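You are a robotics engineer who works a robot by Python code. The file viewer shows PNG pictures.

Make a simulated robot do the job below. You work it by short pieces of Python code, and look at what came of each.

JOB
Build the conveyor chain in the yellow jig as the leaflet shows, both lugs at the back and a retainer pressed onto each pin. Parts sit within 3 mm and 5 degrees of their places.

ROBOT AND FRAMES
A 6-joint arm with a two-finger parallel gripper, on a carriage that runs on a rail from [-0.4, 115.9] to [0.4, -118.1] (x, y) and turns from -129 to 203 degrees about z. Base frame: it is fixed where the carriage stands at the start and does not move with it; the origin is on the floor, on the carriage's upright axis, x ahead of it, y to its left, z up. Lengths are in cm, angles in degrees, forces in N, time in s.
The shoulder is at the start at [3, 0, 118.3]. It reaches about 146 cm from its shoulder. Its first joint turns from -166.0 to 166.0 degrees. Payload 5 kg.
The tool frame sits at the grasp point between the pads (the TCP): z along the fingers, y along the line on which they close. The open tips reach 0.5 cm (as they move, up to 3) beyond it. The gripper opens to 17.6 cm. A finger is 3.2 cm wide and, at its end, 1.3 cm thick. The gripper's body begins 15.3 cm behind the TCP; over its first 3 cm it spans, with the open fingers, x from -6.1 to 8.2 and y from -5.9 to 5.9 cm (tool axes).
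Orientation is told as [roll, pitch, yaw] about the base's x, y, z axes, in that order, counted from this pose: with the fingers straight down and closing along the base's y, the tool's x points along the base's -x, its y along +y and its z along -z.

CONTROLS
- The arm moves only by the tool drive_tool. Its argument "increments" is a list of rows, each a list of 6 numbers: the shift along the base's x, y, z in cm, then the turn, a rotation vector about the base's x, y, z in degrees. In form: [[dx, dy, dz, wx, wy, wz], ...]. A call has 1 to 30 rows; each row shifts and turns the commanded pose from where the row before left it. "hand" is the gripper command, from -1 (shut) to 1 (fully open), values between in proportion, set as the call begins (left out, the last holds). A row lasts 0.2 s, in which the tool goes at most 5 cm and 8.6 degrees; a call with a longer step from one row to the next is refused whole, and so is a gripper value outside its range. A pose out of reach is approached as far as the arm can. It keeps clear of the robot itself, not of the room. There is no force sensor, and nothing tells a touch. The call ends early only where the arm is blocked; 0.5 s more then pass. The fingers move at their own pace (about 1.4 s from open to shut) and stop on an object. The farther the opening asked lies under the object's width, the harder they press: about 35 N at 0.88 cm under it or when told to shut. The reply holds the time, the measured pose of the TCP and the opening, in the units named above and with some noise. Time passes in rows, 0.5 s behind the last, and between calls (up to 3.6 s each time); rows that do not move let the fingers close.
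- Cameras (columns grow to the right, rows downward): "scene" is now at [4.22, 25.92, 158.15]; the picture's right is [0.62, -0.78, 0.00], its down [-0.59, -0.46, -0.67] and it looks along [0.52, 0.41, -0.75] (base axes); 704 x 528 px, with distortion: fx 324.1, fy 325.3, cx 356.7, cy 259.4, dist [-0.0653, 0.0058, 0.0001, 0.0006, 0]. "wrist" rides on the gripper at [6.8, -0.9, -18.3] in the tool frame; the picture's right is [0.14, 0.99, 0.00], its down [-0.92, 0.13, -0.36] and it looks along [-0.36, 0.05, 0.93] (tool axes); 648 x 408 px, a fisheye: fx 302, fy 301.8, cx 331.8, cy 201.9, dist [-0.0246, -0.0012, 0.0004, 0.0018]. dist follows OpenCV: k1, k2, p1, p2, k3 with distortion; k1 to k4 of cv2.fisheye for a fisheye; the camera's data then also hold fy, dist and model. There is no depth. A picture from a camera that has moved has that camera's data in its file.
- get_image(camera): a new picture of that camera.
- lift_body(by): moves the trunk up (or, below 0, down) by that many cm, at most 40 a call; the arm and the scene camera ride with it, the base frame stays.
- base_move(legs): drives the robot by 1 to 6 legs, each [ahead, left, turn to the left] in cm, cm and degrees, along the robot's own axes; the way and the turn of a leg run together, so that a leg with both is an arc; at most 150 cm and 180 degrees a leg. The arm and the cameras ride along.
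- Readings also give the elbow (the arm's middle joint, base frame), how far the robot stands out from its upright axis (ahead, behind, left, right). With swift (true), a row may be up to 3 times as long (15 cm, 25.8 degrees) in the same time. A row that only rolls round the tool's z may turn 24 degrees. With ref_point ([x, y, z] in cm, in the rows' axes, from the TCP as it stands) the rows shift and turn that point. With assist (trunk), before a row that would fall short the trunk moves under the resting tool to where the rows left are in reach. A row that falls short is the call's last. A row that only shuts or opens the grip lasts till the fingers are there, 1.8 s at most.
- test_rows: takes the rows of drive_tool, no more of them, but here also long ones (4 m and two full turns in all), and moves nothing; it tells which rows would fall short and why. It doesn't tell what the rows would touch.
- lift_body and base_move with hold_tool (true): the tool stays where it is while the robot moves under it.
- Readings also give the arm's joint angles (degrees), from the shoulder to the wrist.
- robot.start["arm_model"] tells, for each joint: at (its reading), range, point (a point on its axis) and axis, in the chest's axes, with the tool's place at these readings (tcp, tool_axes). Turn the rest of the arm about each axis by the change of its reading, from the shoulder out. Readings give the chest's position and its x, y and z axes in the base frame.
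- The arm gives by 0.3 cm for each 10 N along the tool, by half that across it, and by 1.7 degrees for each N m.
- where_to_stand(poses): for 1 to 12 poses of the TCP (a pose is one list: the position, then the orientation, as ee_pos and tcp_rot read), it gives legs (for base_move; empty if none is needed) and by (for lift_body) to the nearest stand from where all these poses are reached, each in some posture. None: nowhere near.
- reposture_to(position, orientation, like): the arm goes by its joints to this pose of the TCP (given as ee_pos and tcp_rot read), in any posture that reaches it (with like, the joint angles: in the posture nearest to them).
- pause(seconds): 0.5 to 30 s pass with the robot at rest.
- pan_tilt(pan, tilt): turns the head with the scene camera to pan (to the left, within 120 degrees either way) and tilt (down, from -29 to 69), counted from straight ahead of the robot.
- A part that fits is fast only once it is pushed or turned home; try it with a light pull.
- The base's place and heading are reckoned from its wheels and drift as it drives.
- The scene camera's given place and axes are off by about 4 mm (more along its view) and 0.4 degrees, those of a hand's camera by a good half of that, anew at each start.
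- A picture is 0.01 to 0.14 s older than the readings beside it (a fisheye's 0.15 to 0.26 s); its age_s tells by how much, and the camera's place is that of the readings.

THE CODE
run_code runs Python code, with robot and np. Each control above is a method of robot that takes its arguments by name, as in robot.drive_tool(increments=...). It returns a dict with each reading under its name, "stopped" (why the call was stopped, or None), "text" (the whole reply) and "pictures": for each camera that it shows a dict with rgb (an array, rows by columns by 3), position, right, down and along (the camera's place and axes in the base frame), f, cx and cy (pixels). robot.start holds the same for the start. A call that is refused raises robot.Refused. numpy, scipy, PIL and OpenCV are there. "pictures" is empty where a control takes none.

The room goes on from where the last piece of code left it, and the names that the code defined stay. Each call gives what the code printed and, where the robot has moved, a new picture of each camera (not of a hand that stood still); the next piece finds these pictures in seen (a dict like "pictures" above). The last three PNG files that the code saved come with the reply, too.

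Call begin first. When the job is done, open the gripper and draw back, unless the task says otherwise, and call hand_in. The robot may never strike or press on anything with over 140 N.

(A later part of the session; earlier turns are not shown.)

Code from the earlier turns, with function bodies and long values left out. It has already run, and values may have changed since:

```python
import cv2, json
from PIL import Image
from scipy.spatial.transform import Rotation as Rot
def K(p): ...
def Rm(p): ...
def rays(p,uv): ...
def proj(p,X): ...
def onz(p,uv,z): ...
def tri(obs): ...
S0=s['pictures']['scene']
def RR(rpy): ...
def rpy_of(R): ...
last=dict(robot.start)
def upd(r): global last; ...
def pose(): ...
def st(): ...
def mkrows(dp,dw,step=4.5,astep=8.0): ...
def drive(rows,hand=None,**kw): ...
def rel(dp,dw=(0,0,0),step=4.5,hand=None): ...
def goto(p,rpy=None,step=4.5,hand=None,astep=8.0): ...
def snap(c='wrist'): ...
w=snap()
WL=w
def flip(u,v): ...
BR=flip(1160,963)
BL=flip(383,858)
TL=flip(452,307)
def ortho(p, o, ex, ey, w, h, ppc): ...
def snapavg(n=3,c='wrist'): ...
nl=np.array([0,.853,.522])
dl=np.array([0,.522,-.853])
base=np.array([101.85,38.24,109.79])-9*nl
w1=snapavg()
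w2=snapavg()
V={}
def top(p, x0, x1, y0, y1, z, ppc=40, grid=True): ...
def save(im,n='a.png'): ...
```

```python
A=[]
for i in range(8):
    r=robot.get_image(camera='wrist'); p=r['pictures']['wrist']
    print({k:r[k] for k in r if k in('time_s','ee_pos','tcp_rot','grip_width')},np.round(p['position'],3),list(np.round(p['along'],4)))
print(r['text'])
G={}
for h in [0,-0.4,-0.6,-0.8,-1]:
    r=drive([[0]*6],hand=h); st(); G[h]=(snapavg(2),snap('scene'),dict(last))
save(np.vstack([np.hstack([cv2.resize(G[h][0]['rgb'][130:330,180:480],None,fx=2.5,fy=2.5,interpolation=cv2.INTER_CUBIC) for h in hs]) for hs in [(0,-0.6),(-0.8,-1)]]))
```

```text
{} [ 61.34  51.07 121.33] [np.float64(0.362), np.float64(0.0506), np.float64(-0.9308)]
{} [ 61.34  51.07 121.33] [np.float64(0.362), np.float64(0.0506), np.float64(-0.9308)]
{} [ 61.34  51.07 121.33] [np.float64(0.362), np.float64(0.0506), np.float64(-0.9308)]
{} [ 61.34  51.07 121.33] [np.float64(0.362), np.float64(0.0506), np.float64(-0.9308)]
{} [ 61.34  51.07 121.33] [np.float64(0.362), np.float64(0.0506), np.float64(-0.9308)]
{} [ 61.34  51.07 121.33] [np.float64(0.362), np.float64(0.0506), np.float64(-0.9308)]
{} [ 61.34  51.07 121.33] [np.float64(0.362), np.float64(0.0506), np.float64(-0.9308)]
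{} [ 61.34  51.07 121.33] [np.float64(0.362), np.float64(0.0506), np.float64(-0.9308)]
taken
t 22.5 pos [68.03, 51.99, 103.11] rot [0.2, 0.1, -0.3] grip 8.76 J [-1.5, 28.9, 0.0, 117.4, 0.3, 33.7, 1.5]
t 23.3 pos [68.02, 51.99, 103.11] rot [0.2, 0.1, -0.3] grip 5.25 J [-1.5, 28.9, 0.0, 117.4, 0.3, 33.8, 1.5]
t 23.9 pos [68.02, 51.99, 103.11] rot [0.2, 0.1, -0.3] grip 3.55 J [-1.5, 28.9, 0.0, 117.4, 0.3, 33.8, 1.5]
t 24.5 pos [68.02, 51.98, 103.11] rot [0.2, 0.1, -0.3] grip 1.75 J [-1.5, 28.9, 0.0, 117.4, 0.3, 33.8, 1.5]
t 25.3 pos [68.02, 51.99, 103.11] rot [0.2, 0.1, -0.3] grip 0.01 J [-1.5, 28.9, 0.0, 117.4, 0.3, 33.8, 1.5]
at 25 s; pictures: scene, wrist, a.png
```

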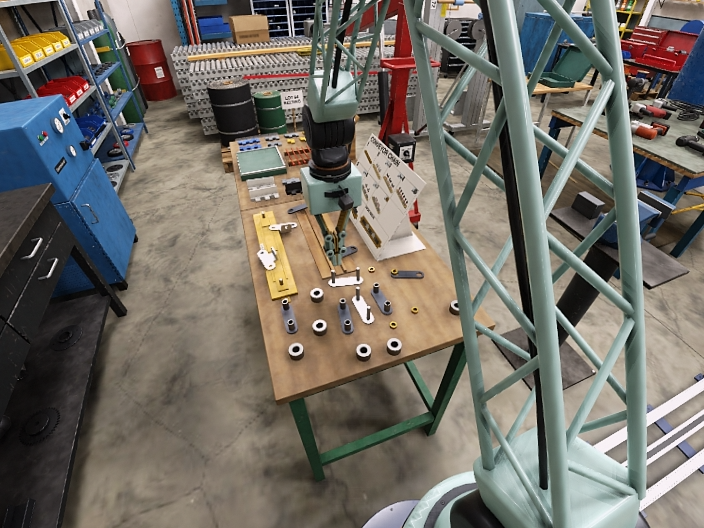

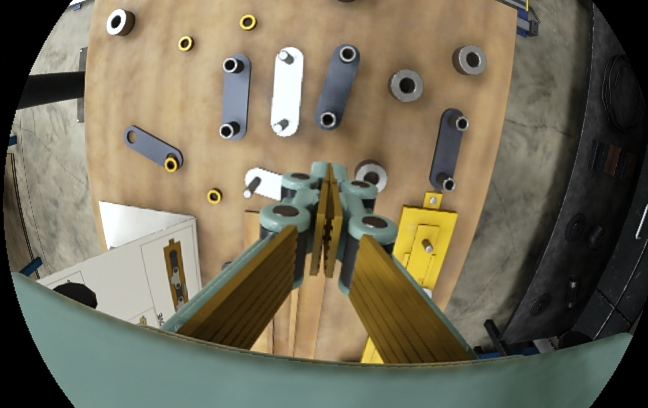

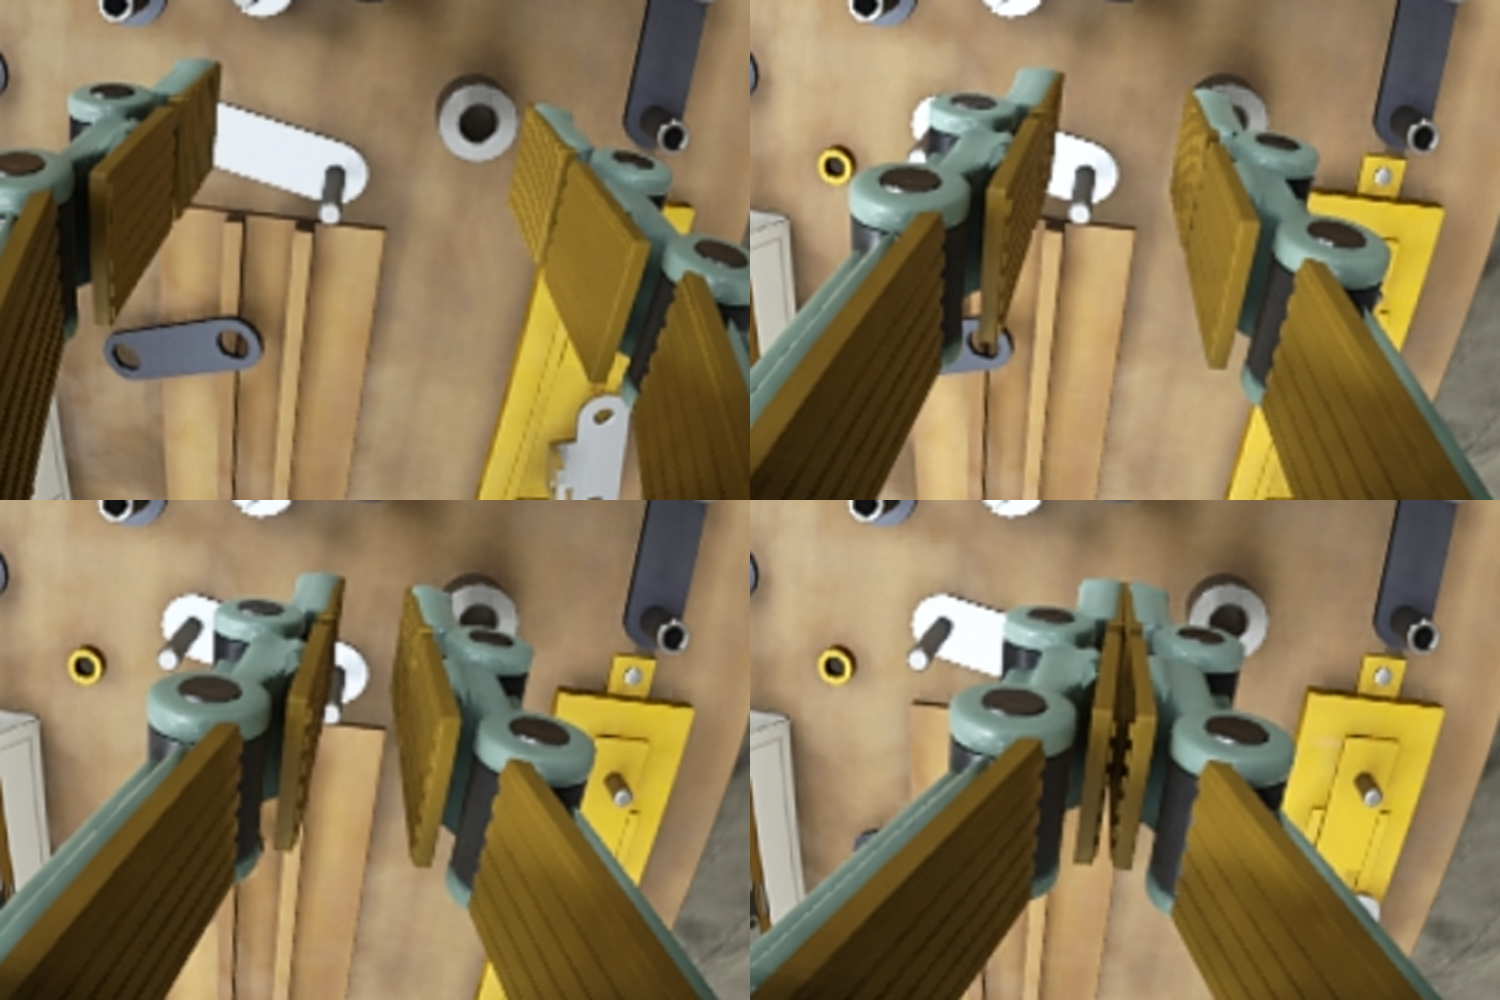

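```python
CV=[]
def view():
    p=snap(); p=dict(p); p['read']={k:last[k] for k in ['ee_pos','tcp_rot','grip_width','joint angles']}
    return p
plan=[([62,46,98],[0,0,0]),([62,46,98],[0,0,50]),([62,46,98],[0,0,100]),([60,46,98],[0,0,150]),([62,46,104],[0,0,60]),([66,54,97],[0,0,0]),([62,46,98],[0,0,-50]),([62,42,98],[0,0,-100]),([60,46,98],[0,0,-150]),([62,46,106],[0,0,-60]),([62,46,98],[0,15,0]),([60,32,97],[0,0,0])]
first=True
for p,o in plan:
    goto(p,o,hand=1 if first else None); first=False
    upd(robot.pause(seconds=0.5)); st(); CV.append(view())
```

```text
t 27.1 pos [62.0, 46.08, 97.88] rot [0.2, 0.3, 0.3] grip 17.6 J [4.0, 29.9, 0.0, 126.1, 0.3, 24.2, -4.6]
t 29.5 pos [62.05, 46.08, 97.86] rot [-0.2, -0.3, 49.6] grip 17.6 J [4.2, 29.7, 0.0, 126.5, 0.3, 23.6, -54.2]
t 31.9 pos [61.9, 45.95, 98.11] rot [-0.1, 0.1, 100.0] grip 17.6 J [4.1, 29.6, 0.0, 126.4, -0.2, 23.9, -104.2]
t 34.1 pos [60.16, 46.04, 97.99] rot [0.0, -0.1, 150.0] grip 17.6 J [4.3, 28.8, 0.0, 128.7, 0.1, 22.5, -154.5]
t 37.5 pos [61.85, 46.11, 104.11] rot [0.4, -0.1, 60.0] grip 17.6 J [4.2, 24.8, 0.0, 124.3, 0.5, 31.2, -64.8]
t 40.0 pos [66.03, 53.98, 96.9] rot [0.0, 0.2, 0.1] grip 17.6 J [-3.4, 32.7, 0.0, 121.5, 0.0, 26.0, 3.1]
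t 42.3 pos [62.2, 45.93, 97.92] rot [-0.4, 0.1, -49.9] grip 17.6 J [4.1, 29.9, 0.0, 126.1, -0.4, 24.4, 46.1]
t 44.6 pos [61.81, 41.99, 98.04] rot [0.2, -0.1, -100.2] grip 17.6 J [7.9, 29.8, 0.0, 126.2, -0.1, 23.8, 92.2]
t 47.1 pos [60.08, 46.02, 97.97] rot [-0.1, -0.2, -150.1] grip 17.6 J [4.2, 28.9, 0.0, 128.6, -0.2, 22.7, 145.8]
t 50.5 pos [62.02, 46.06, 105.94] rot [-0.4, 0.4, -59.9] grip 17.6 J [4.1, 23.4, 0.0, 123.4, 0.1, 33.6, 55.5]
t 53.1 pos [61.88, 45.92, 98.03] rot [0.7, 14.8, 0.1] grip 17.6 J [3.9, 34.7, 0.0, 116.0, -0.7, 44.1, -3.5]
t 54.9 pos [59.92, 32.0, 97.08] rot [-0.1, 0.3, 0.2] grip 17.6 J [17.5, 30.9, 0.0, 125.6, -0.7, 23.6, -17.3]
at 55 s; pictures: scene, wrist
```

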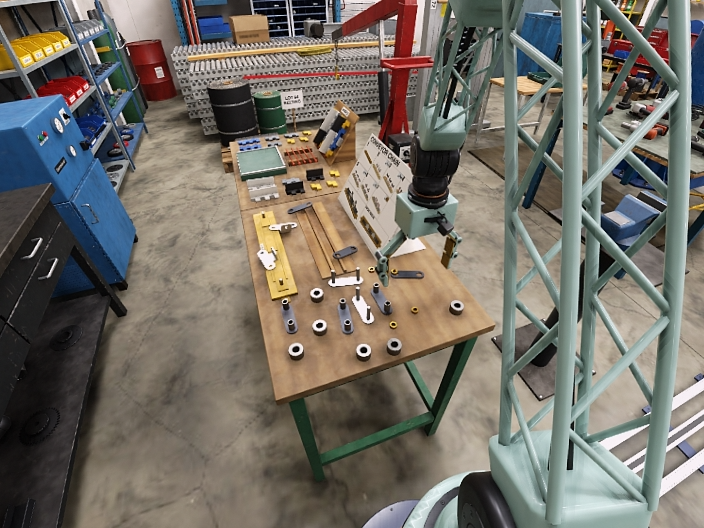

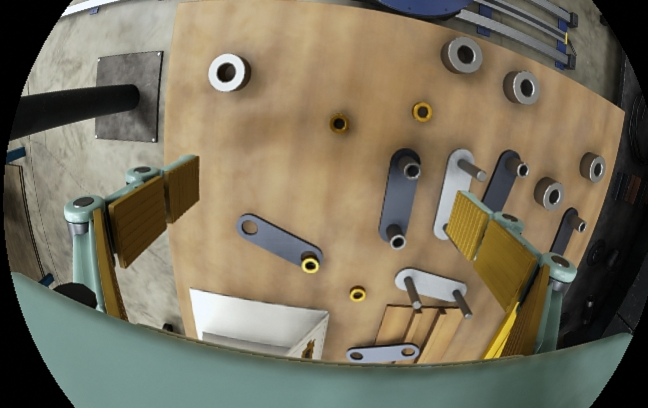

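```python
from scipy.ndimage import map_coordinates, gaussian_filter1d
from scipy.optimize import least_squares
def gray(p):
    if 'g' not in p: p['g']=p['rgb'].astype(float)@[.4,.45,.15]
    return p['g']
def samp(p,X,ch=None):
    uv=proj(p,X.reshape(-1,3)); g=gray(p) if ch is None else ch
    return map_coordinates(g,[uv[:,1],uv[:,0]],order=3,mode='nearest',prefilter=False).reshape(X.shape[:-1])
def ringfit(p,c,rin,rout,search=0.6):
    c=np.array(c,float); th=np.linspace(0,2*np.pi,32,endpoint=False); e=np.c_[np.cos(th),np.sin(th),0*th]
    g=np.arange(-search,search+.01,0.06); D=np.array([[a,b,0] for a in g for b in g])
    C=c+D
    sc=samp(p,C[:,None]+e*min(rin+0.15,(rin+rout)/2)).mean(1)-samp(p,C[:,None]+e*(rin-0.15)).mean(1)
    c=C[np.argmax(sc)].copy(); r=rin
    for it in range(3):
        t=np.linspace(-0.2,0.2,41)
        pr=samp(p,c+e[:,None]*(r+t)[None,:,None]); d=gaussian_filter1d(pr,2.5,axis=1,order=1,mode='nearest')
        w=np.maximum(d-0.6*d.max(1,keepdims=True),0); off=(w*t).sum(1)/np.maximum(w.sum(1),1e-9)
        A=np.c_[e[:,:2],np.ones(len(th))]
        x=least_squares(lambda x:A@x-off,[0,0,0],loss='soft_l1',f_scale=0.02).x
        c[:2]+=x[:2]; r+=x[2]
    return c,r,np.std(A@x-off),sc.max()
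mask=np.zeros((408,648),np.uint8)+1
cv2.fillPoly(mask,[np.array([(0,260),(55,190),(125,160),(205,145),(207,205),(170,235),(130,275),(135,318),(330,355),(495,345),(500,315),(440,240),(455,180),(520,205),(585,255),(575,335),(648,320),(648,408),(0,408)])],0)
def visible(p,X,m=10):
    u,v=proj(p,X)[0]
    if not(m<u<648-m and m<v<408-m) or np.hypot(u-331.8,v-201.9)>285: return False
    return mask[int(v)-m:int(v)+m,int(u)-m:int(u)+m].all()
F={'ret1':([56.3,32.2,86.4],.5,1.),'ret2':([53.7,40.2,86.4],.5,1.),'ret3':([76,37.5,86.4],.5,1.),'ret4':([72.2,31.1,86.9],.5,1.),
 'ro1':([52.3,20.6,87.6],.95,1.9),'ro2':([59.3,59.4,87.6],.95,1.9),'ro3':([54.2,67,87.6],.95,1.9),'ro4':([70.8,57,87.6],.95,1.9),
 'b1a':([59.3,39.5,88.4],.58,.85),'b1b':([66.9,39.8,88.4],.58,.85),'b2a':([57,52.2,88.4],.58,.85),'b2b':([64.5,51.1,88.4],.58,.85)}
print(onz(CV[-1],[(462,52),(523,86)],87.6))
xs=onz(CV[-1],[(462,52),(523,86)],87.6)
F['ro5']=(xs[0],.95,1.9);F['ro6']=(xs[1],.95,1.9)
def collect(F,views,search=0.6):
    O=[]
    for n,(c,ri,ro) in F.items():
        for i,p in enumerate(views):
            if visible(p,c,12):
                cc,r,sd,sc=ringfit(p,c,ri,ro,search)
                if sd<0.04 and sc>15: O.append((n,i,proj(p,cc)[0],r,sd,sc))
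    return O
O=collect(F,CV)
for n in F:
    ob=[(CV[i],uv) for m,i,uv,*_ in O if m==n]
    if len(ob)>1:
        X,res=tri(ob); print(n,len(ob),X,np.round(np.std(res),2),np.round(np.median([o[3] for o in O if o[0]==n]),2)); F[n]=(X,)+F[n][1:]
```

```text
[[46.84 42.64 87.6 ]
 [48.1  50.41 87.6 ]]
ret1 11 [56.37 32.17 85.44] 1.66 0.59
ret2 12 [53.68 40.33 85.47] 1.7 0.59
ret3 8 [76.55 37.57 85.47] 1.74 0.57
ret4 7 [72.37 31.24 86.23] 1.52 0.57
ro1 6 [52.23 20.61 86.84] 1.36 0.93
ro2 10 [59.42 59.94 86.91] 1.75 0.9
ro3 8 [54.32 67.68 86.95] 1.66 0.88
ro4 9 [71.16 57.44 87.12] 1.63 0.93
b1a 12 [59.4  39.72 88.01] 1.85 0.6
b1b 11 [67.2  39.99 87.86] 1.98 0.59
b2a 12 [57.04 52.63 87.96] 1.74 0.59
b2b 11 [64.68 51.47 88.03] 1.81 0.58
ro5 6 [46.85 43.16 86.92] 1.52 0.93
ro6 7 [48.03 51.24 86.9 ] 1.37 0.91
at 55 s; pictures: none, as the robot has not moved
```

```python
def corr(p,h):
    q=dict(p); R=Rm(p); R2=R@Rot.from_rotvec(h[3:6],degrees=True).as_matrix()
    q['position']=p['position']+R@h[:3]; q['right'],q['down'],q['along']=R2.T
    return q
def BA(O,views,F,perview=False,sig=(0.03,0.1)):
    names=[n for n in F if sum(o[0]==n for o in O)>1]; O=[o for o in O if o[0] in names]
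    idx=np.array([names.index(o[0]) for o in O]); vi=np.array([o[1] for o in O]); UV=np.array([o[2] for o in O])
    nv=len(views)
    def f(x):
        h=x[:6]; P=x[6:6+3*len(names)].reshape(-1,3); r=np.zeros((len(O),2)); pv=x[6+3*len(names):].reshape(-1,6)
        for i,p in enumerate(views):
            m=vi==i
            if m.any(): r[m]=proj(corr(p,h+(pv[i] if perview else 0)),P[idx[m]])-UV[m]
        pri=[h[:3]/0.4*0.2,h[3:]/0.5*0.2]
        if perview: pri+=[(pv[:,:3]/sig[0]*0.2).ravel(),(pv[:,3:]/sig[1]*0.2).ravel()]
        return np.concatenate([r.ravel()]+pri)
    x0=np.r_[np.zeros(6),np.array([F[n][0] for n in names]).ravel(),np.zeros(6*nv if perview else 0)]
    s_=least_squares(f,x0,loss='soft_l1',f_scale=0.4); x=s_.x
    r=f(x)[:2*len(O)].reshape(-1,2)
    return x[:6],dict(zip(names,x[6:6+3*len(names)].reshape(-1,3))),r,vi,x[6+3*len(names):].reshape(-1,6)
H,P,r,vi,_=BA(O,CV,F); print(np.round(H,3),r.std())
for n in P: F[n]=(P[n],)+F[n][1:]
O=collect(F,[corr(p,H) for p in CV],0.24)
H,P,r,vi,_=BA(O,CV,F); print(np.round(H,3),r.std())
for i in range(len(CV)): print(i,r[vi==i].mean(0),r[vi==i].std(0))
for n in P: print(n,P[n])
H2,P2,r,vi,pv=BA(O,CV,F,True); print(H2,r.std()); print(pv)
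```

```text
[0.24 0.15 0.41 0.17 0.25 0.29] 0.4812531535925439
[0.24 0.14 0.4  0.16 0.25 0.29] 0.48061840620036456
0 [-0.7  -0.08] [0.28 0.14]
1 [0.07 0.77] [0.26 0.38]
2 [ 0.51 -0.77] [0.22 0.16]
3 [0.26 0.16] [0.26 0.25]
4 [0.17 0.15] [0.14 0.18]
5 [-0.14  0.63] [0.16 0.41]
6 [-0.42 -0.81] [0.09 0.24]
7 [0.03 0.11] [0.12 0.21]
8 [-0.41 -0.52] [0.33 0.3 ]
9 [0.67 0.09] [0.32 0.25]
10 [-0.    0.01] [0.22 0.17]
11 [-0.06  0.19] [0.18 0.1 ]
ret1 [56.4  32.54 85.58]
ret2 [53.81 40.58 85.6 ]
ret3 [76.25 37.84 85.72]
ret4 [72.29 31.6  86.22]
ro1 [52.43 21.24 87.14]
ro2 [59.47 59.81 87.16]
ro3 [54.43 67.4  87.2 ]
ro4 [71.06 57.5  87.11]
b1a [59.44 39.96 88.11]
b1b [67.05 40.2  88.21]
b2a [57.16 52.66 88.12]
b2b [64.67 51.5  88.13]
ro5 [47.12 43.52 87.13]
ro6 [48.31 51.48 87.11]
[0.31 0.15 0.25 0.11 0.14 0.22] 0.09971899972904304
[[-0.01 -0.    0.06  0.04 -0.12  0.  ]
 [-0.    0.05 -0.08 -0.1   0.    0.02]
 [ 0.02 -0.03  0.03  0.11  0.05  0.05]
 [ 0.02  0.   -0.01 -0.04  0.03 -0.04]
 [ 0.01  0.01 -0.04 -0.04  0.04  0.  ]
 [ 0.    0.05 -0.05 -0.11 -0.02  0.12]
 [-0.02 -0.04 -0.02  0.1  -0.05 -0.01]
 [ 0.   -0.   -0.03 -0.05  0.    0.02]
 [-0.02 -0.03  0.09  0.08 -0.06  0.04]
 [ 0.01 -0.02  0.09  0.    0.15 -0.07]
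 [-0.01 -0.   -0.01  0.04  0.03 -0.08]
 [-0.01  0.01  0.02 -0.03 -0.04 -0.03]]
at 55 s; pictures: none, as the robot has not moved
```

```python
H=(H+H2)/2
def cview():
    p=view(); q=corr(p,H); q['raw']={k:p[k] for k in ['position','right','down','along']}; return q
def persp(p,c,fov=20,n=600,up=(0,0,1)):
    d=np.array(c,float)-p['position']; D=np.linalg.norm(d); d/=D
    rt=np.cross(d,up); rt/=np.linalg.norm(rt); dn=np.cross(d,rt)
    return ortho(p,np.array(c)-rt*fov/2-dn*fov/2,rt,dn,fov,fov,n/fov)
goto([66,58,103],[0,0,0])
JV=[]
for p,o in [([86,64,97],[0,0,0]),([102,64,97],[0,0,0]),([116,62,97],[0,0,0]),([112,60,97],[0,0,-90]),([100,66,98],[0,-25,-90]),([88,60,97],[0,0,-90])]:
    goto(p,o); upd(robot.pause(seconds=0.5)); st(); JV.append(cview())
save(np.vstack([np.hstack([persp(JV[i],(91,69,87),14,500) for i in (0,1,4)]),np.hstack([persp(JV[i],(108,60,87),14,500) for i in (0,2,4)])]))
```

```text
t 58.6 pos [86.02, 63.99, 96.97] rot [0.6, -0.4, -0.4] grip 17.6 J [-9.2, 44.3, 0.0, 92.6, 0.7, 42.7, 9.1]
t 60.3 pos [101.85, 63.98, 96.98] rot [-0.1, 0.3, 0.0] grip 17.6 J [-7.9, 57.2, 0.0, 62.4, 0.0, 60.6, 7.8]
t 62.6 pos [113.93, 62.43, 97.17] rot [-0.1, 0.2, 0.0] grip 17.6 J [-6.3, 79.4, 0.0, 10.5, 0.0, 90.2, 6.2]
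t 66.0 pos [111.87, 59.93, 97.08] rot [0.1, 0.0, -89.7] grip 17.6 J [-5.2, 69.9, 0.0, 32.7, 0.0, 77.5, 94.7]
t 67.8 pos [100.11, 65.92, 98.18] rot [0.3, -25.2, -90.3] grip 17.6 J [-17.2, 59.6, 0.0, 59.3, -25.5, 70.7, 118.0]
t 70.2 pos [87.85, 60.15, 96.72] rot [0.0, -0.3, -89.8] grip 17.6 J [-6.8, 45.4, 0.0, 90.1, -0.4, 44.4, 96.7]
at 70 s; pictures: scene, wrist, a.png
```

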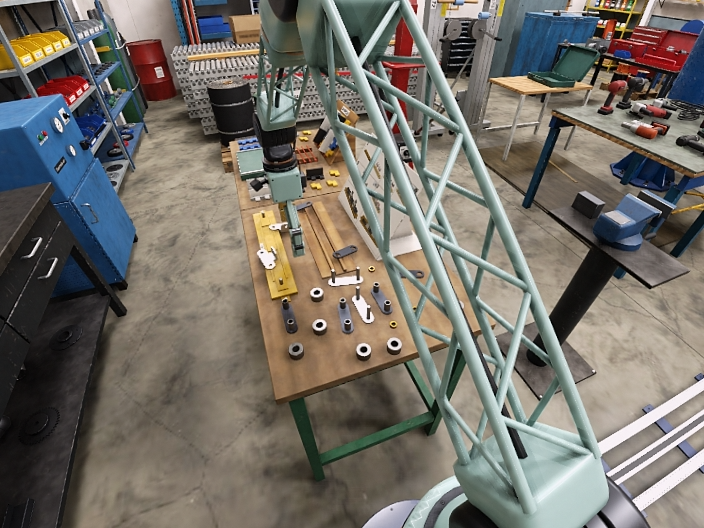

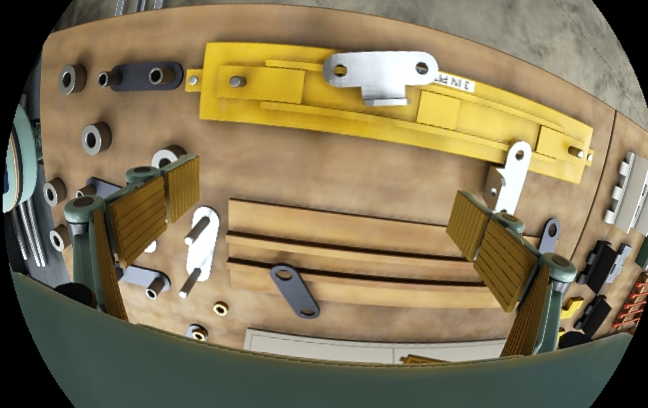

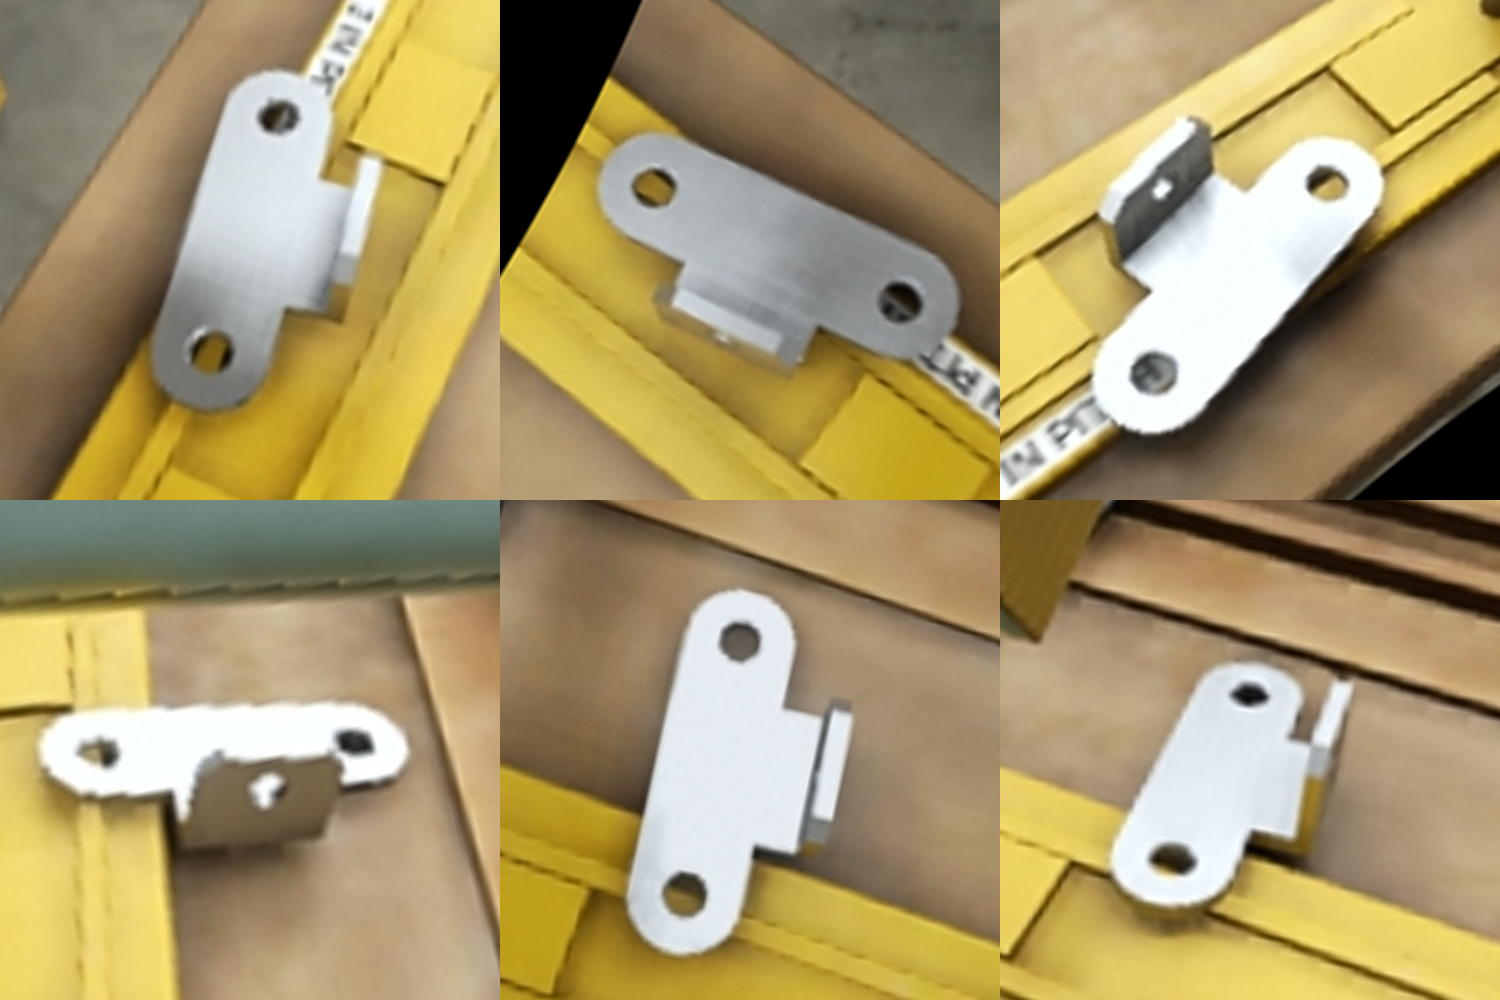

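```python
save(np.vstack([top(JV[0],74,100,61,72,86.2,60),top(JV[5],74,100,61,72,86.2,60)]),'a.png')
save(np.vstack([top(JV[2],98,124,61,72,86.2,60),top(JV[3],98,124,61,72,86.2,60)]),'b.png')
```

```text
at 70 s; pictures: a.png, b.png
```

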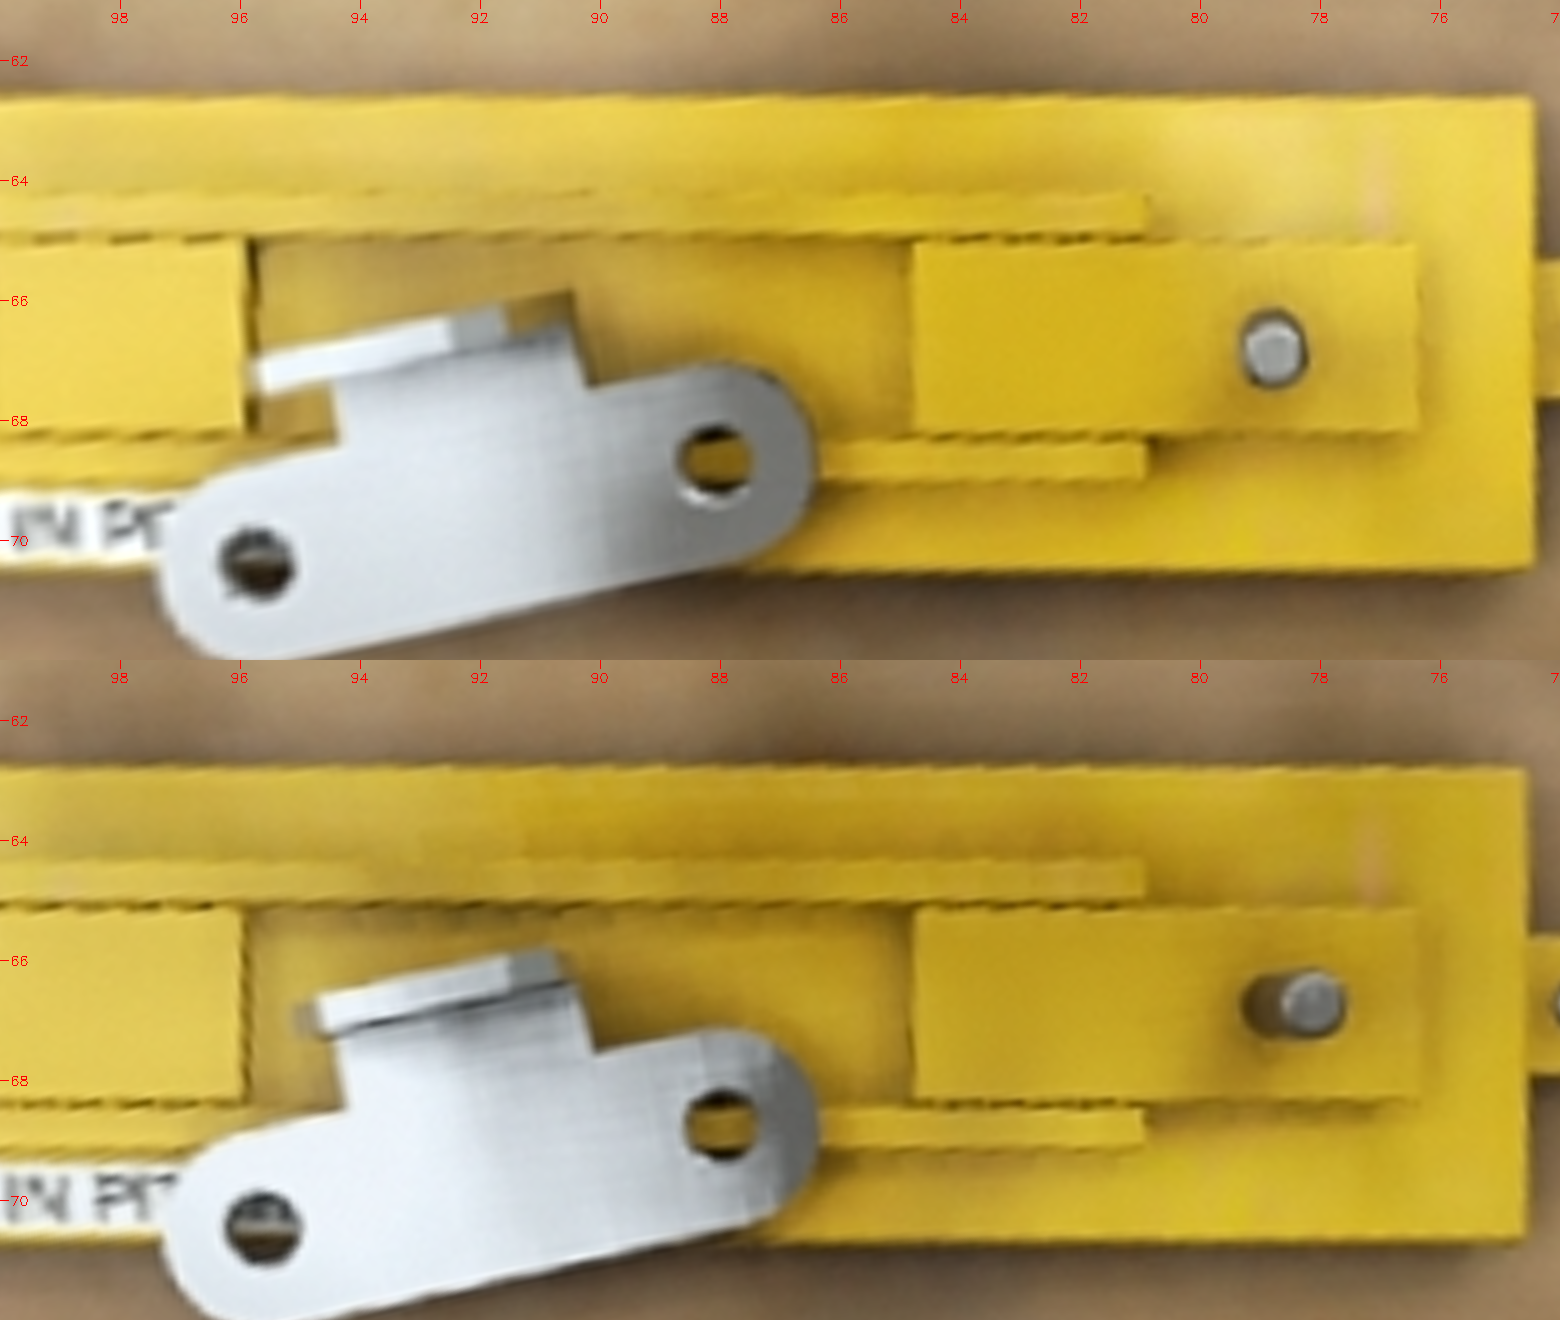

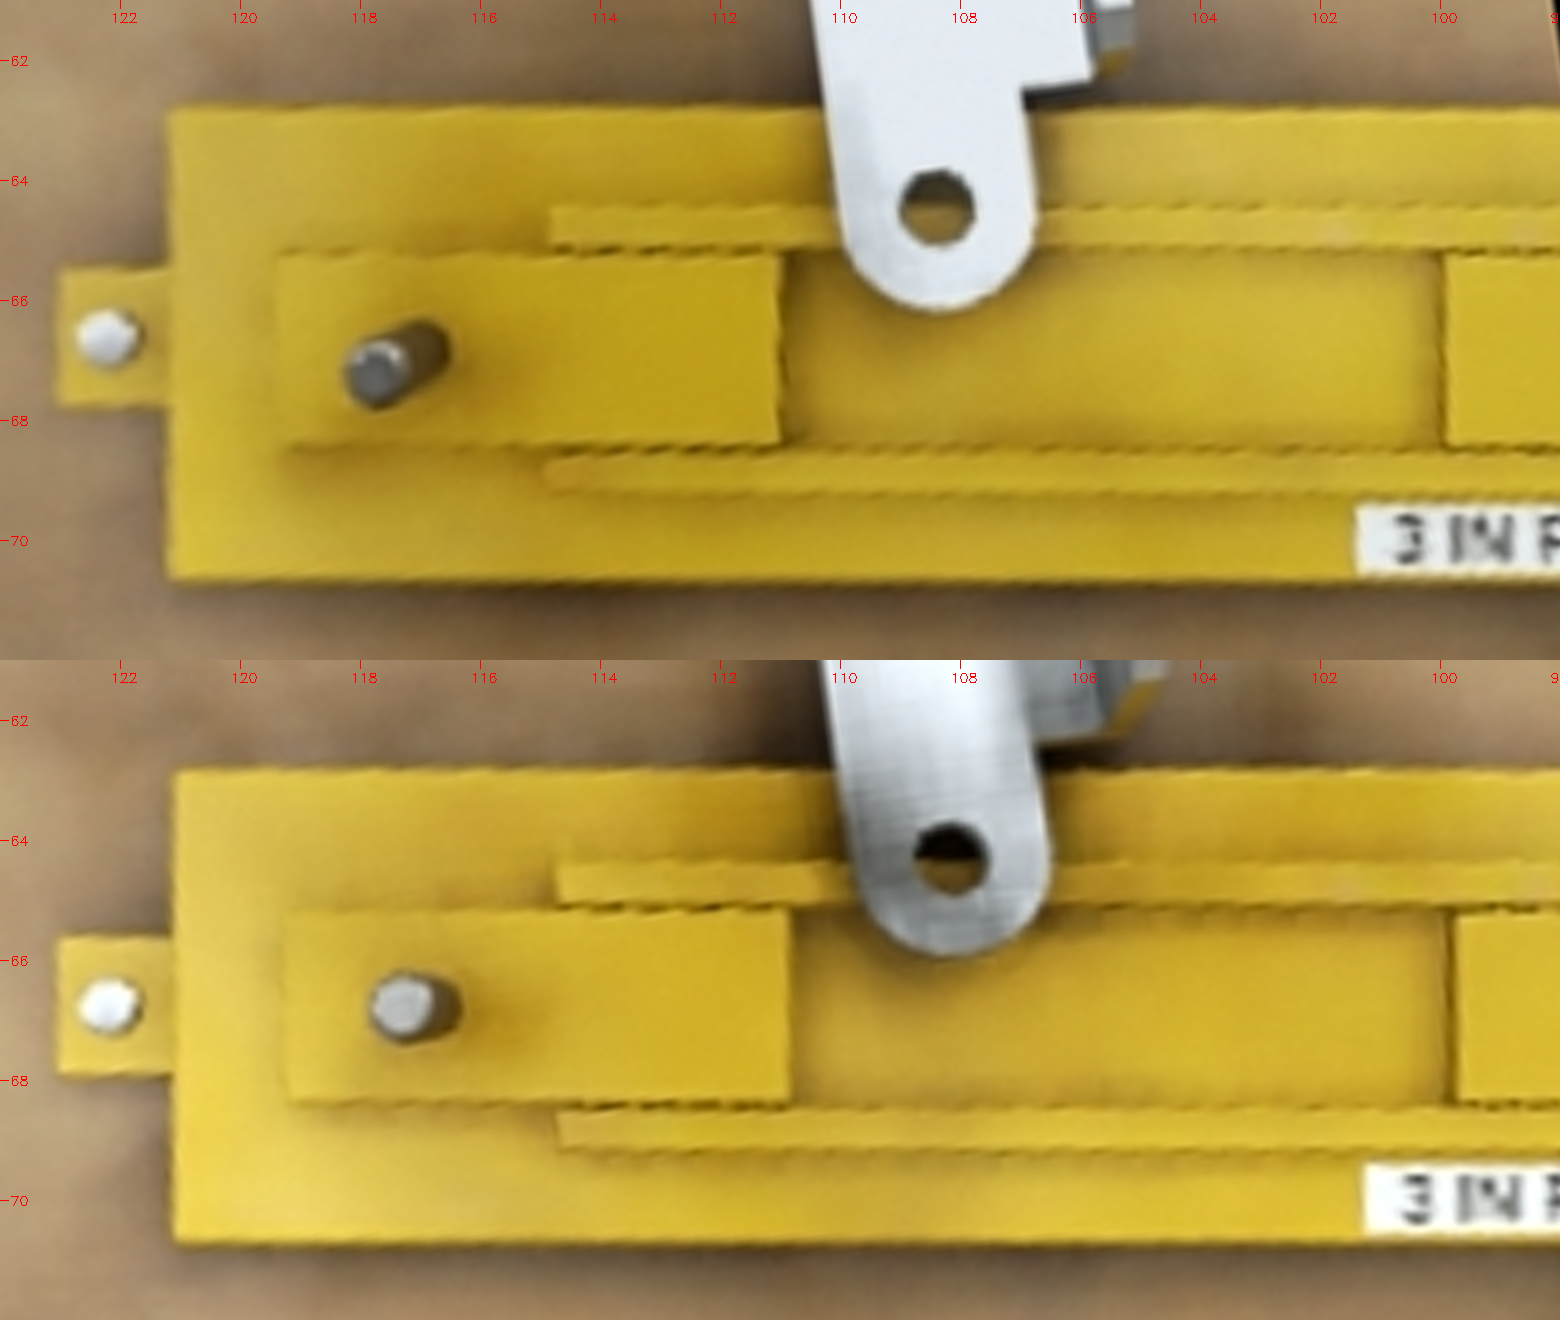

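```python
goto([88,60,104],[0,0,0])
r=upd(robot.base_move(legs=[[0,15.5,0]])); print(r['text'])
PITCH=7.62
def arc(cx,cy,z,r,a0,a1,n,sign=1):
    t=np.radians(np.linspace(a0,a1,n)); e=np.c_[np.cos(t),np.sin(t),0*t]
    return np.c_[np.array([cx,cy,z])+r*e, np.c_[-e[:,1],e[:,0],0*t], sign*e]
def circ(cx,cy,z,r,n=24,sign=1): return arc(cx,cy,z,r,0,360-360/n,n,sign)
def seg(a,b,n,no):
    a=np.array(a,float);b=np.array(b,float);t=np.linspace(0,1,n)[:,None];d=(b-a)/np.linalg.norm(b-a)
    return np.c_[a+(b-a)*t,np.tile(d,(n,1)),np.tile(no,(n,1))]
def stadium(r,z=0,h=PITCH/2):
    return np.vstack([arc(h,0,z,r,-90,90,18),arc(-h,0,z,r,90,270,18),seg((-h+.3,r,z),(h-.3,r,z),20,(0,1,0)),seg((-h+.3,-r,z),(h-.3,-r,z),20,(0,-1,0))])
def Rp(x): return Rot.from_euler('xyz',x[3:6],degrees=True).as_matrix()
def xf(M,x):
    R=Rp(x); return np.c_[M[:,:3]@R.T+x[:3],M[:,3:6]@R.T,M[:,6:9]@R.T]
def chans(p):
    if 'ch' not in p:
        from scipy.ndimage import spline_filter
        p['ch']=[spline_filter(np.sqrt(p['rgb'][...,i].astype(float)+20)*24) for i in range(3)]
    return p['ch']
def findedges(p,E,k,minc=6):
    a=proj(p,E[:,:3]); b=proj(p,E[:,:3]+0.01*E[:,3:6]); t=b-a; t/=np.linalg.norm(t,axis=1)[:,None]+1e-12
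    n=np.c_[-t[:,1],t[:,0]]; s_=np.arange(-k-1.5,k+1.51,0.25)
    pr=0
    for o in (-0.8,0,0.8):
        q=a[:,None]+n[:,None]*s_[None,:,None]+o*t[:,None]
        pr=pr+np.stack([map_coordinates(c,[q[...,1],q[...,0]],order=3,mode='nearest',prefilter=False) for c in chans(p)],-1)/3
    d=np.linalg.norm(gaussian_filter1d(pr,2,axis=1,order=1,mode='nearest'),axis=2)*4/np.sqrt(3)
    pk=np.zeros_like(d,bool); pk[:,1:-1]=(d[:,1:-1]>=d[:,:-2])&(d[:,1:-1]>d[:,2:]); pk&=(np.abs(s_)<=k)[None]
    sc=np.where(pk,d*np.exp(-0.5*(s_/(k*0.8))**2)[None],0); j=np.clip(sc.argmax(1),1,len(s_)-2); i=np.arange(len(j))
    den=d[i,j-1]-2*d[i,j]+d[i,j+1]; off=s_[j]+0.25*np.clip(0.5*(d[i,j-1]-d[i,j+1])/np.where(np.abs(den)<1e-9,-1,den),-1,1)
    ok=(sc.max(1)>0)&(d[i,j]>minc)&(a[:,0]>4)&(a[:,0]<643)&(a[:,1]>4)&(a[:,1]<403)&(np.hypot(a[:,0]-331.8,a[:,1]-201.9)<305)
    return a+n*off[:,None],n,ok,d[i,j]
CAMT=None
def toolpose(p):
    # tool pose from the nominal camera pose in the picture
    r_=p.get('raw',p); R=Rm(r_)@RCT.T; return r_['position']-R@PCT,R
_R=[RR(p['read']['tcp_rot']).T@Rm(p) for p in CV]; RCT=Rot.from_matrix(_R).mean().as_matrix()
PCT=np.mean([RR(p['read']['tcp_rot']).T@(p['position']-p['read']['ee_pos']) for p in CV],0); print(PCT,RCT)
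def occl(p,X):
    # hidden by the fingers or the palm?
    if 'read' not in p: return np.zeros(len(X),bool)
    t,R=toolpose(p); w=p['read']['grip_width']; Xt=(X-t)@R; c=(p['position']-t)@R
    s_=np.linspace(0.1,0.985,80)[None,:,None]; Q=c+(Xt[:,None]-c)*s_
    tipz=3.0-2.5*max(0,(w-5)/12.6)**2; ay=np.abs(Q[...,1])-w/2; dz=tipz-Q[...,2]
    th=np.where(dz<2.2,1.5,np.where(dz<6,2.6,3.5))
    hit=(np.abs(Q[...,0])<np.where(dz<2.2,1.75,2.1))&(ay>-0.12)&(ay<th)&(dz>-0.1)&(dz<9)
    uv=proj(p,X); palm=uv[:,1]>355-0.00055*(uv[:,0]-400)**2
    return hit.any(1)|palm
def fit(views,model,x0,free=None,ks=(5,3,2,1.5),prior=None,verbose=True,minc=6):
    x=np.array(x0,float); free=np.arange(len(x)) if free is None else np.array(free)
    for k in ks:
        D=[]
        for p in views:
            E=model(x,p); q,n,ok,st_=findedges(p,E,k,minc); ok&=~occl(p,E[:,:3])&~np.isnan(E[:,6])
            D.append((q,n,ok,np.minimum(st_/20,1)**.5))
        def f(y):
            z=x.copy(); z[free]=y
            r=[(((proj(p,model(z,p)[:,:3])-q)*n).sum(1)*w)[ok] for p,(q,n,ok,w) in zip(views,D)]
            if prior is not None: r.append(0.3*(z-np.array(x0))[free]/np.array(prior)[free])
            return np.concatenate(r)
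        s_=least_squares(f,x[free],loss='cauchy',f_scale=max(0.3,k/5),x_scale='jac'); x[free]=s_.x
    r=f(s_.x)
    if verbose: print('fit',np.round(x,3),'n',len(r),'med',np.round(np.median(np.abs(r)),2))
    return x
def overlay(p,Es,half=None,sc=6,cols=((255,0,0),(0,255,0),(0,128,255)),size=None):
    if not isinstance(Es,list): Es=[Es]
    U=[proj(p,E[:,:3]) for E in Es]; A=np.vstack(U); c=(A.min(0)+A.max(0))/2
    if half is None: half=(A.max(0)-A.min(0)).max()/2+10
    if size: sc=size/2/half
    n=size or int(2*half*sc); Mx=np.array([[sc,0,n/2-sc*c[0]],[0,sc,n/2-sc*c[1]]])
    im=cv2.warpAffine(p['rgb'],Mx,(n,n),flags=cv2.INTER_CUBIC)
    for u,col in zip(U,cols*5):
        for a in u: cv2.circle(im,tuple(np.round((Mx@np.r_[a,1])*8).astype(int)),10,col,-1,cv2.LINE_AA,3)
    return im
def lugM(x,p=None):
    r,rh,lw,ly=x[6:10] if len(x)>6 else LUGD
    S=stadium(r); S=S[~((S[:,1]<-r+.01)&(np.abs(S[:,0])<lw+.2))]
    return xf(np.vstack([S,circ(PITCH/2,0,0,rh,16,-1),circ(-PITCH/2,0,0,rh,16,-1),seg((lw,-r-.15,0),(lw,-r-.7,0),3,(1,0,0)),seg((-lw,-r-.15,0),(-lw,-r-.7,0),3,(-1,0,0))]),x)
xa=fit([JV[0],JV[1],JV[4],JV[5]],lugM,[91.8,69.5,86.9,0,0,12.5,1.6,.6,2.0,0],free=range(9))
xb=fit([JV[2],JV[3],JV[4],JV[1]],lugM,[108.6,60.6,86.0,0,12,-86,1.6,.6,2.0,0],free=range(9),ks=(6,5,3,2,1.5))
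save(np.vstack([np.hstack([overlay(JV[i],lugM(xa),size=500) for i in (0,1,4)]),np.hstack([overlay(JV[i],lugM(xb),size=500) for i in (2,3,4)])]))
```

```text
time_s: 75.0
ee_pos: [87.75, 75.51, 104.06]
tcp_rot: [0.1, 0.6, -0.3]
grip_width: 17.6
joint angles: [-6.5, 41.7, 0.0, 87.5, 0.2, 51.3, 6.6]
elbow: [48.83, 71.14, 163.67]
trunk travel left (down, up): [-14.8, 20.2]
robot x, y, heading: [-0.34, 65.72, -0.0]
stands out: [94.4, 24.7, 73.1, 207.0]
chest position: [-0.28, 65.89, 118.08]
chest axes: [[1.0, -0.0019, -0.0001], [0.0019, 1.0, 0.0], [0.0001, 0.0, 1.0]]
head pan, tilt: [-20.1, 42.0]
[  6.77  -1.   -18.28] [[ 0.14 -0.92 -0.36]
 [ 0.99  0.13  0.05]
 [ 0.   -0.36  0.93]]
Traceback (most recent call last):
  File "code15", line 81, in <module>
    xa=fit([JV[0],JV[1],JV[4],JV[5]],lugM,[91.8,69.5,86.9,0,0,12.5,1.6,.6,2.0,0],free=range(9))
  File "code15", line 63, in fit
    s_=least_squares(f,x[free],loss='cauchy',f_scale=max(0.3,k/5),x_scale='jac'); x[free]=s_.x
  File "code15", line 60, in f
    r=[(((proj(p,model(z,p)[:,:3])-q)*n).sum(1)*w)[ok] for p,(q,n,ok,w) in zip(views,D)]
          ~~~~~~~~~~~~~~~~~~~~~~~~^~
ValueError: operands could not be broadcast together with shapes (98,2) (102,2)
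at 75 s; pictures: scene, wrist
```

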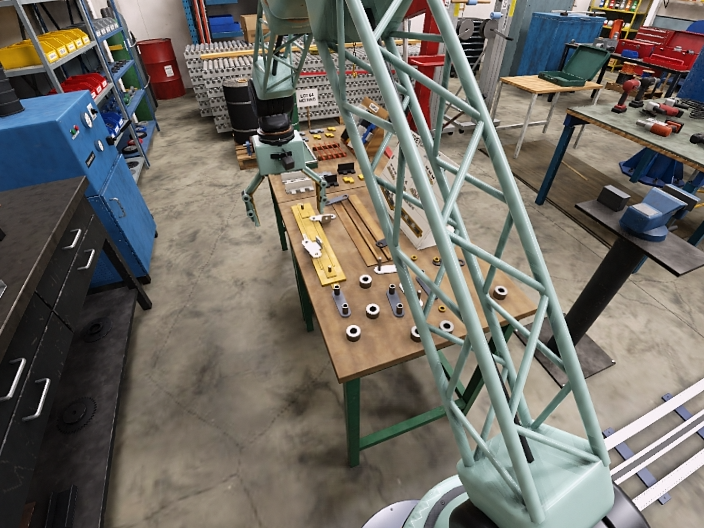

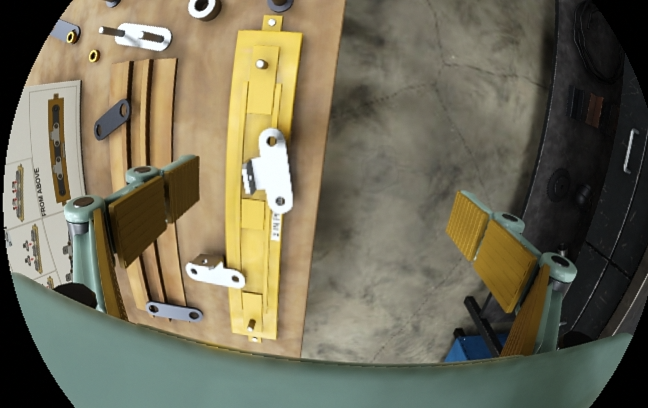

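```python
print(np.array([RR(p['read']['tcp_rot']).T@(p['position']-p['read']['ee_pos']) for p in CV]))
_S=stadium(1.6); _keep=~((_S[:,1]<-1.59)&(np.abs(_S[:,0])<2.3))
def lugM(x,p=None):
    r,rh,lw,ly=x[6:10] if len(x)>6 else LUGD
    S=stadium(r)[_keep]
    return xf(np.vstack([S,circ(PITCH/2,0,0,rh,16,-1),circ(-PITCH/2,0,0,rh,16,-1),seg((lw,-r-.15,0),(lw,-r-.7,0),3,(1,0,0)),seg((-lw,-r-.15,0),(-lw,-r-.7,0),3,(-1,0,0))]),x)
xa=fit([JV[0],JV[1],JV[4],JV[5]],lugM,[91.8,69.5,86.9,0,0,12.5,1.6,.6,2.0,0],free=range(9))
xb=fit([JV[2],JV[3],JV[4],JV[1]],lugM,[108.6,60.6,86.0,0,12,-86,1.6,.6,2.0,0],free=range(9),ks=(6,5,3,2,1.5))
save(np.vstack([np.hstack([overlay(JV[i],lugM(xa),size=500) for i in (0,1,4)]),np.hstack([overlay(JV[i],lugM(xb),size=500) for i in (2,3,4)])]))
```

```text
[[  6.71  -0.87 -18.33]
 [  6.85  -1.13 -18.3 ]
 [  6.77  -1.16 -18.38]
 [  6.81  -0.91 -18.25]
 [  6.86  -1.13 -18.14]
 [  6.79  -1.02 -18.11]
 [  6.75  -1.02 -18.29]
 [  6.68  -0.91 -18.19]
 [  6.77  -0.86 -18.36]
 [  6.73  -1.12 -18.42]
 [  6.74  -0.97 -18.33]
 [  6.75  -0.89 -18.22]]
fit [91.59 69.55 87.13 -0.67 -0.47 12.64  1.62  0.59  2.02  0.  ] n 390 med 0.41
fit [108.78  60.68  86.5    2.4   10.83 -82.04   1.62   0.56   2.05   0.  ] n 407 med 0.31
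at 75 s; pictures: a.png
```

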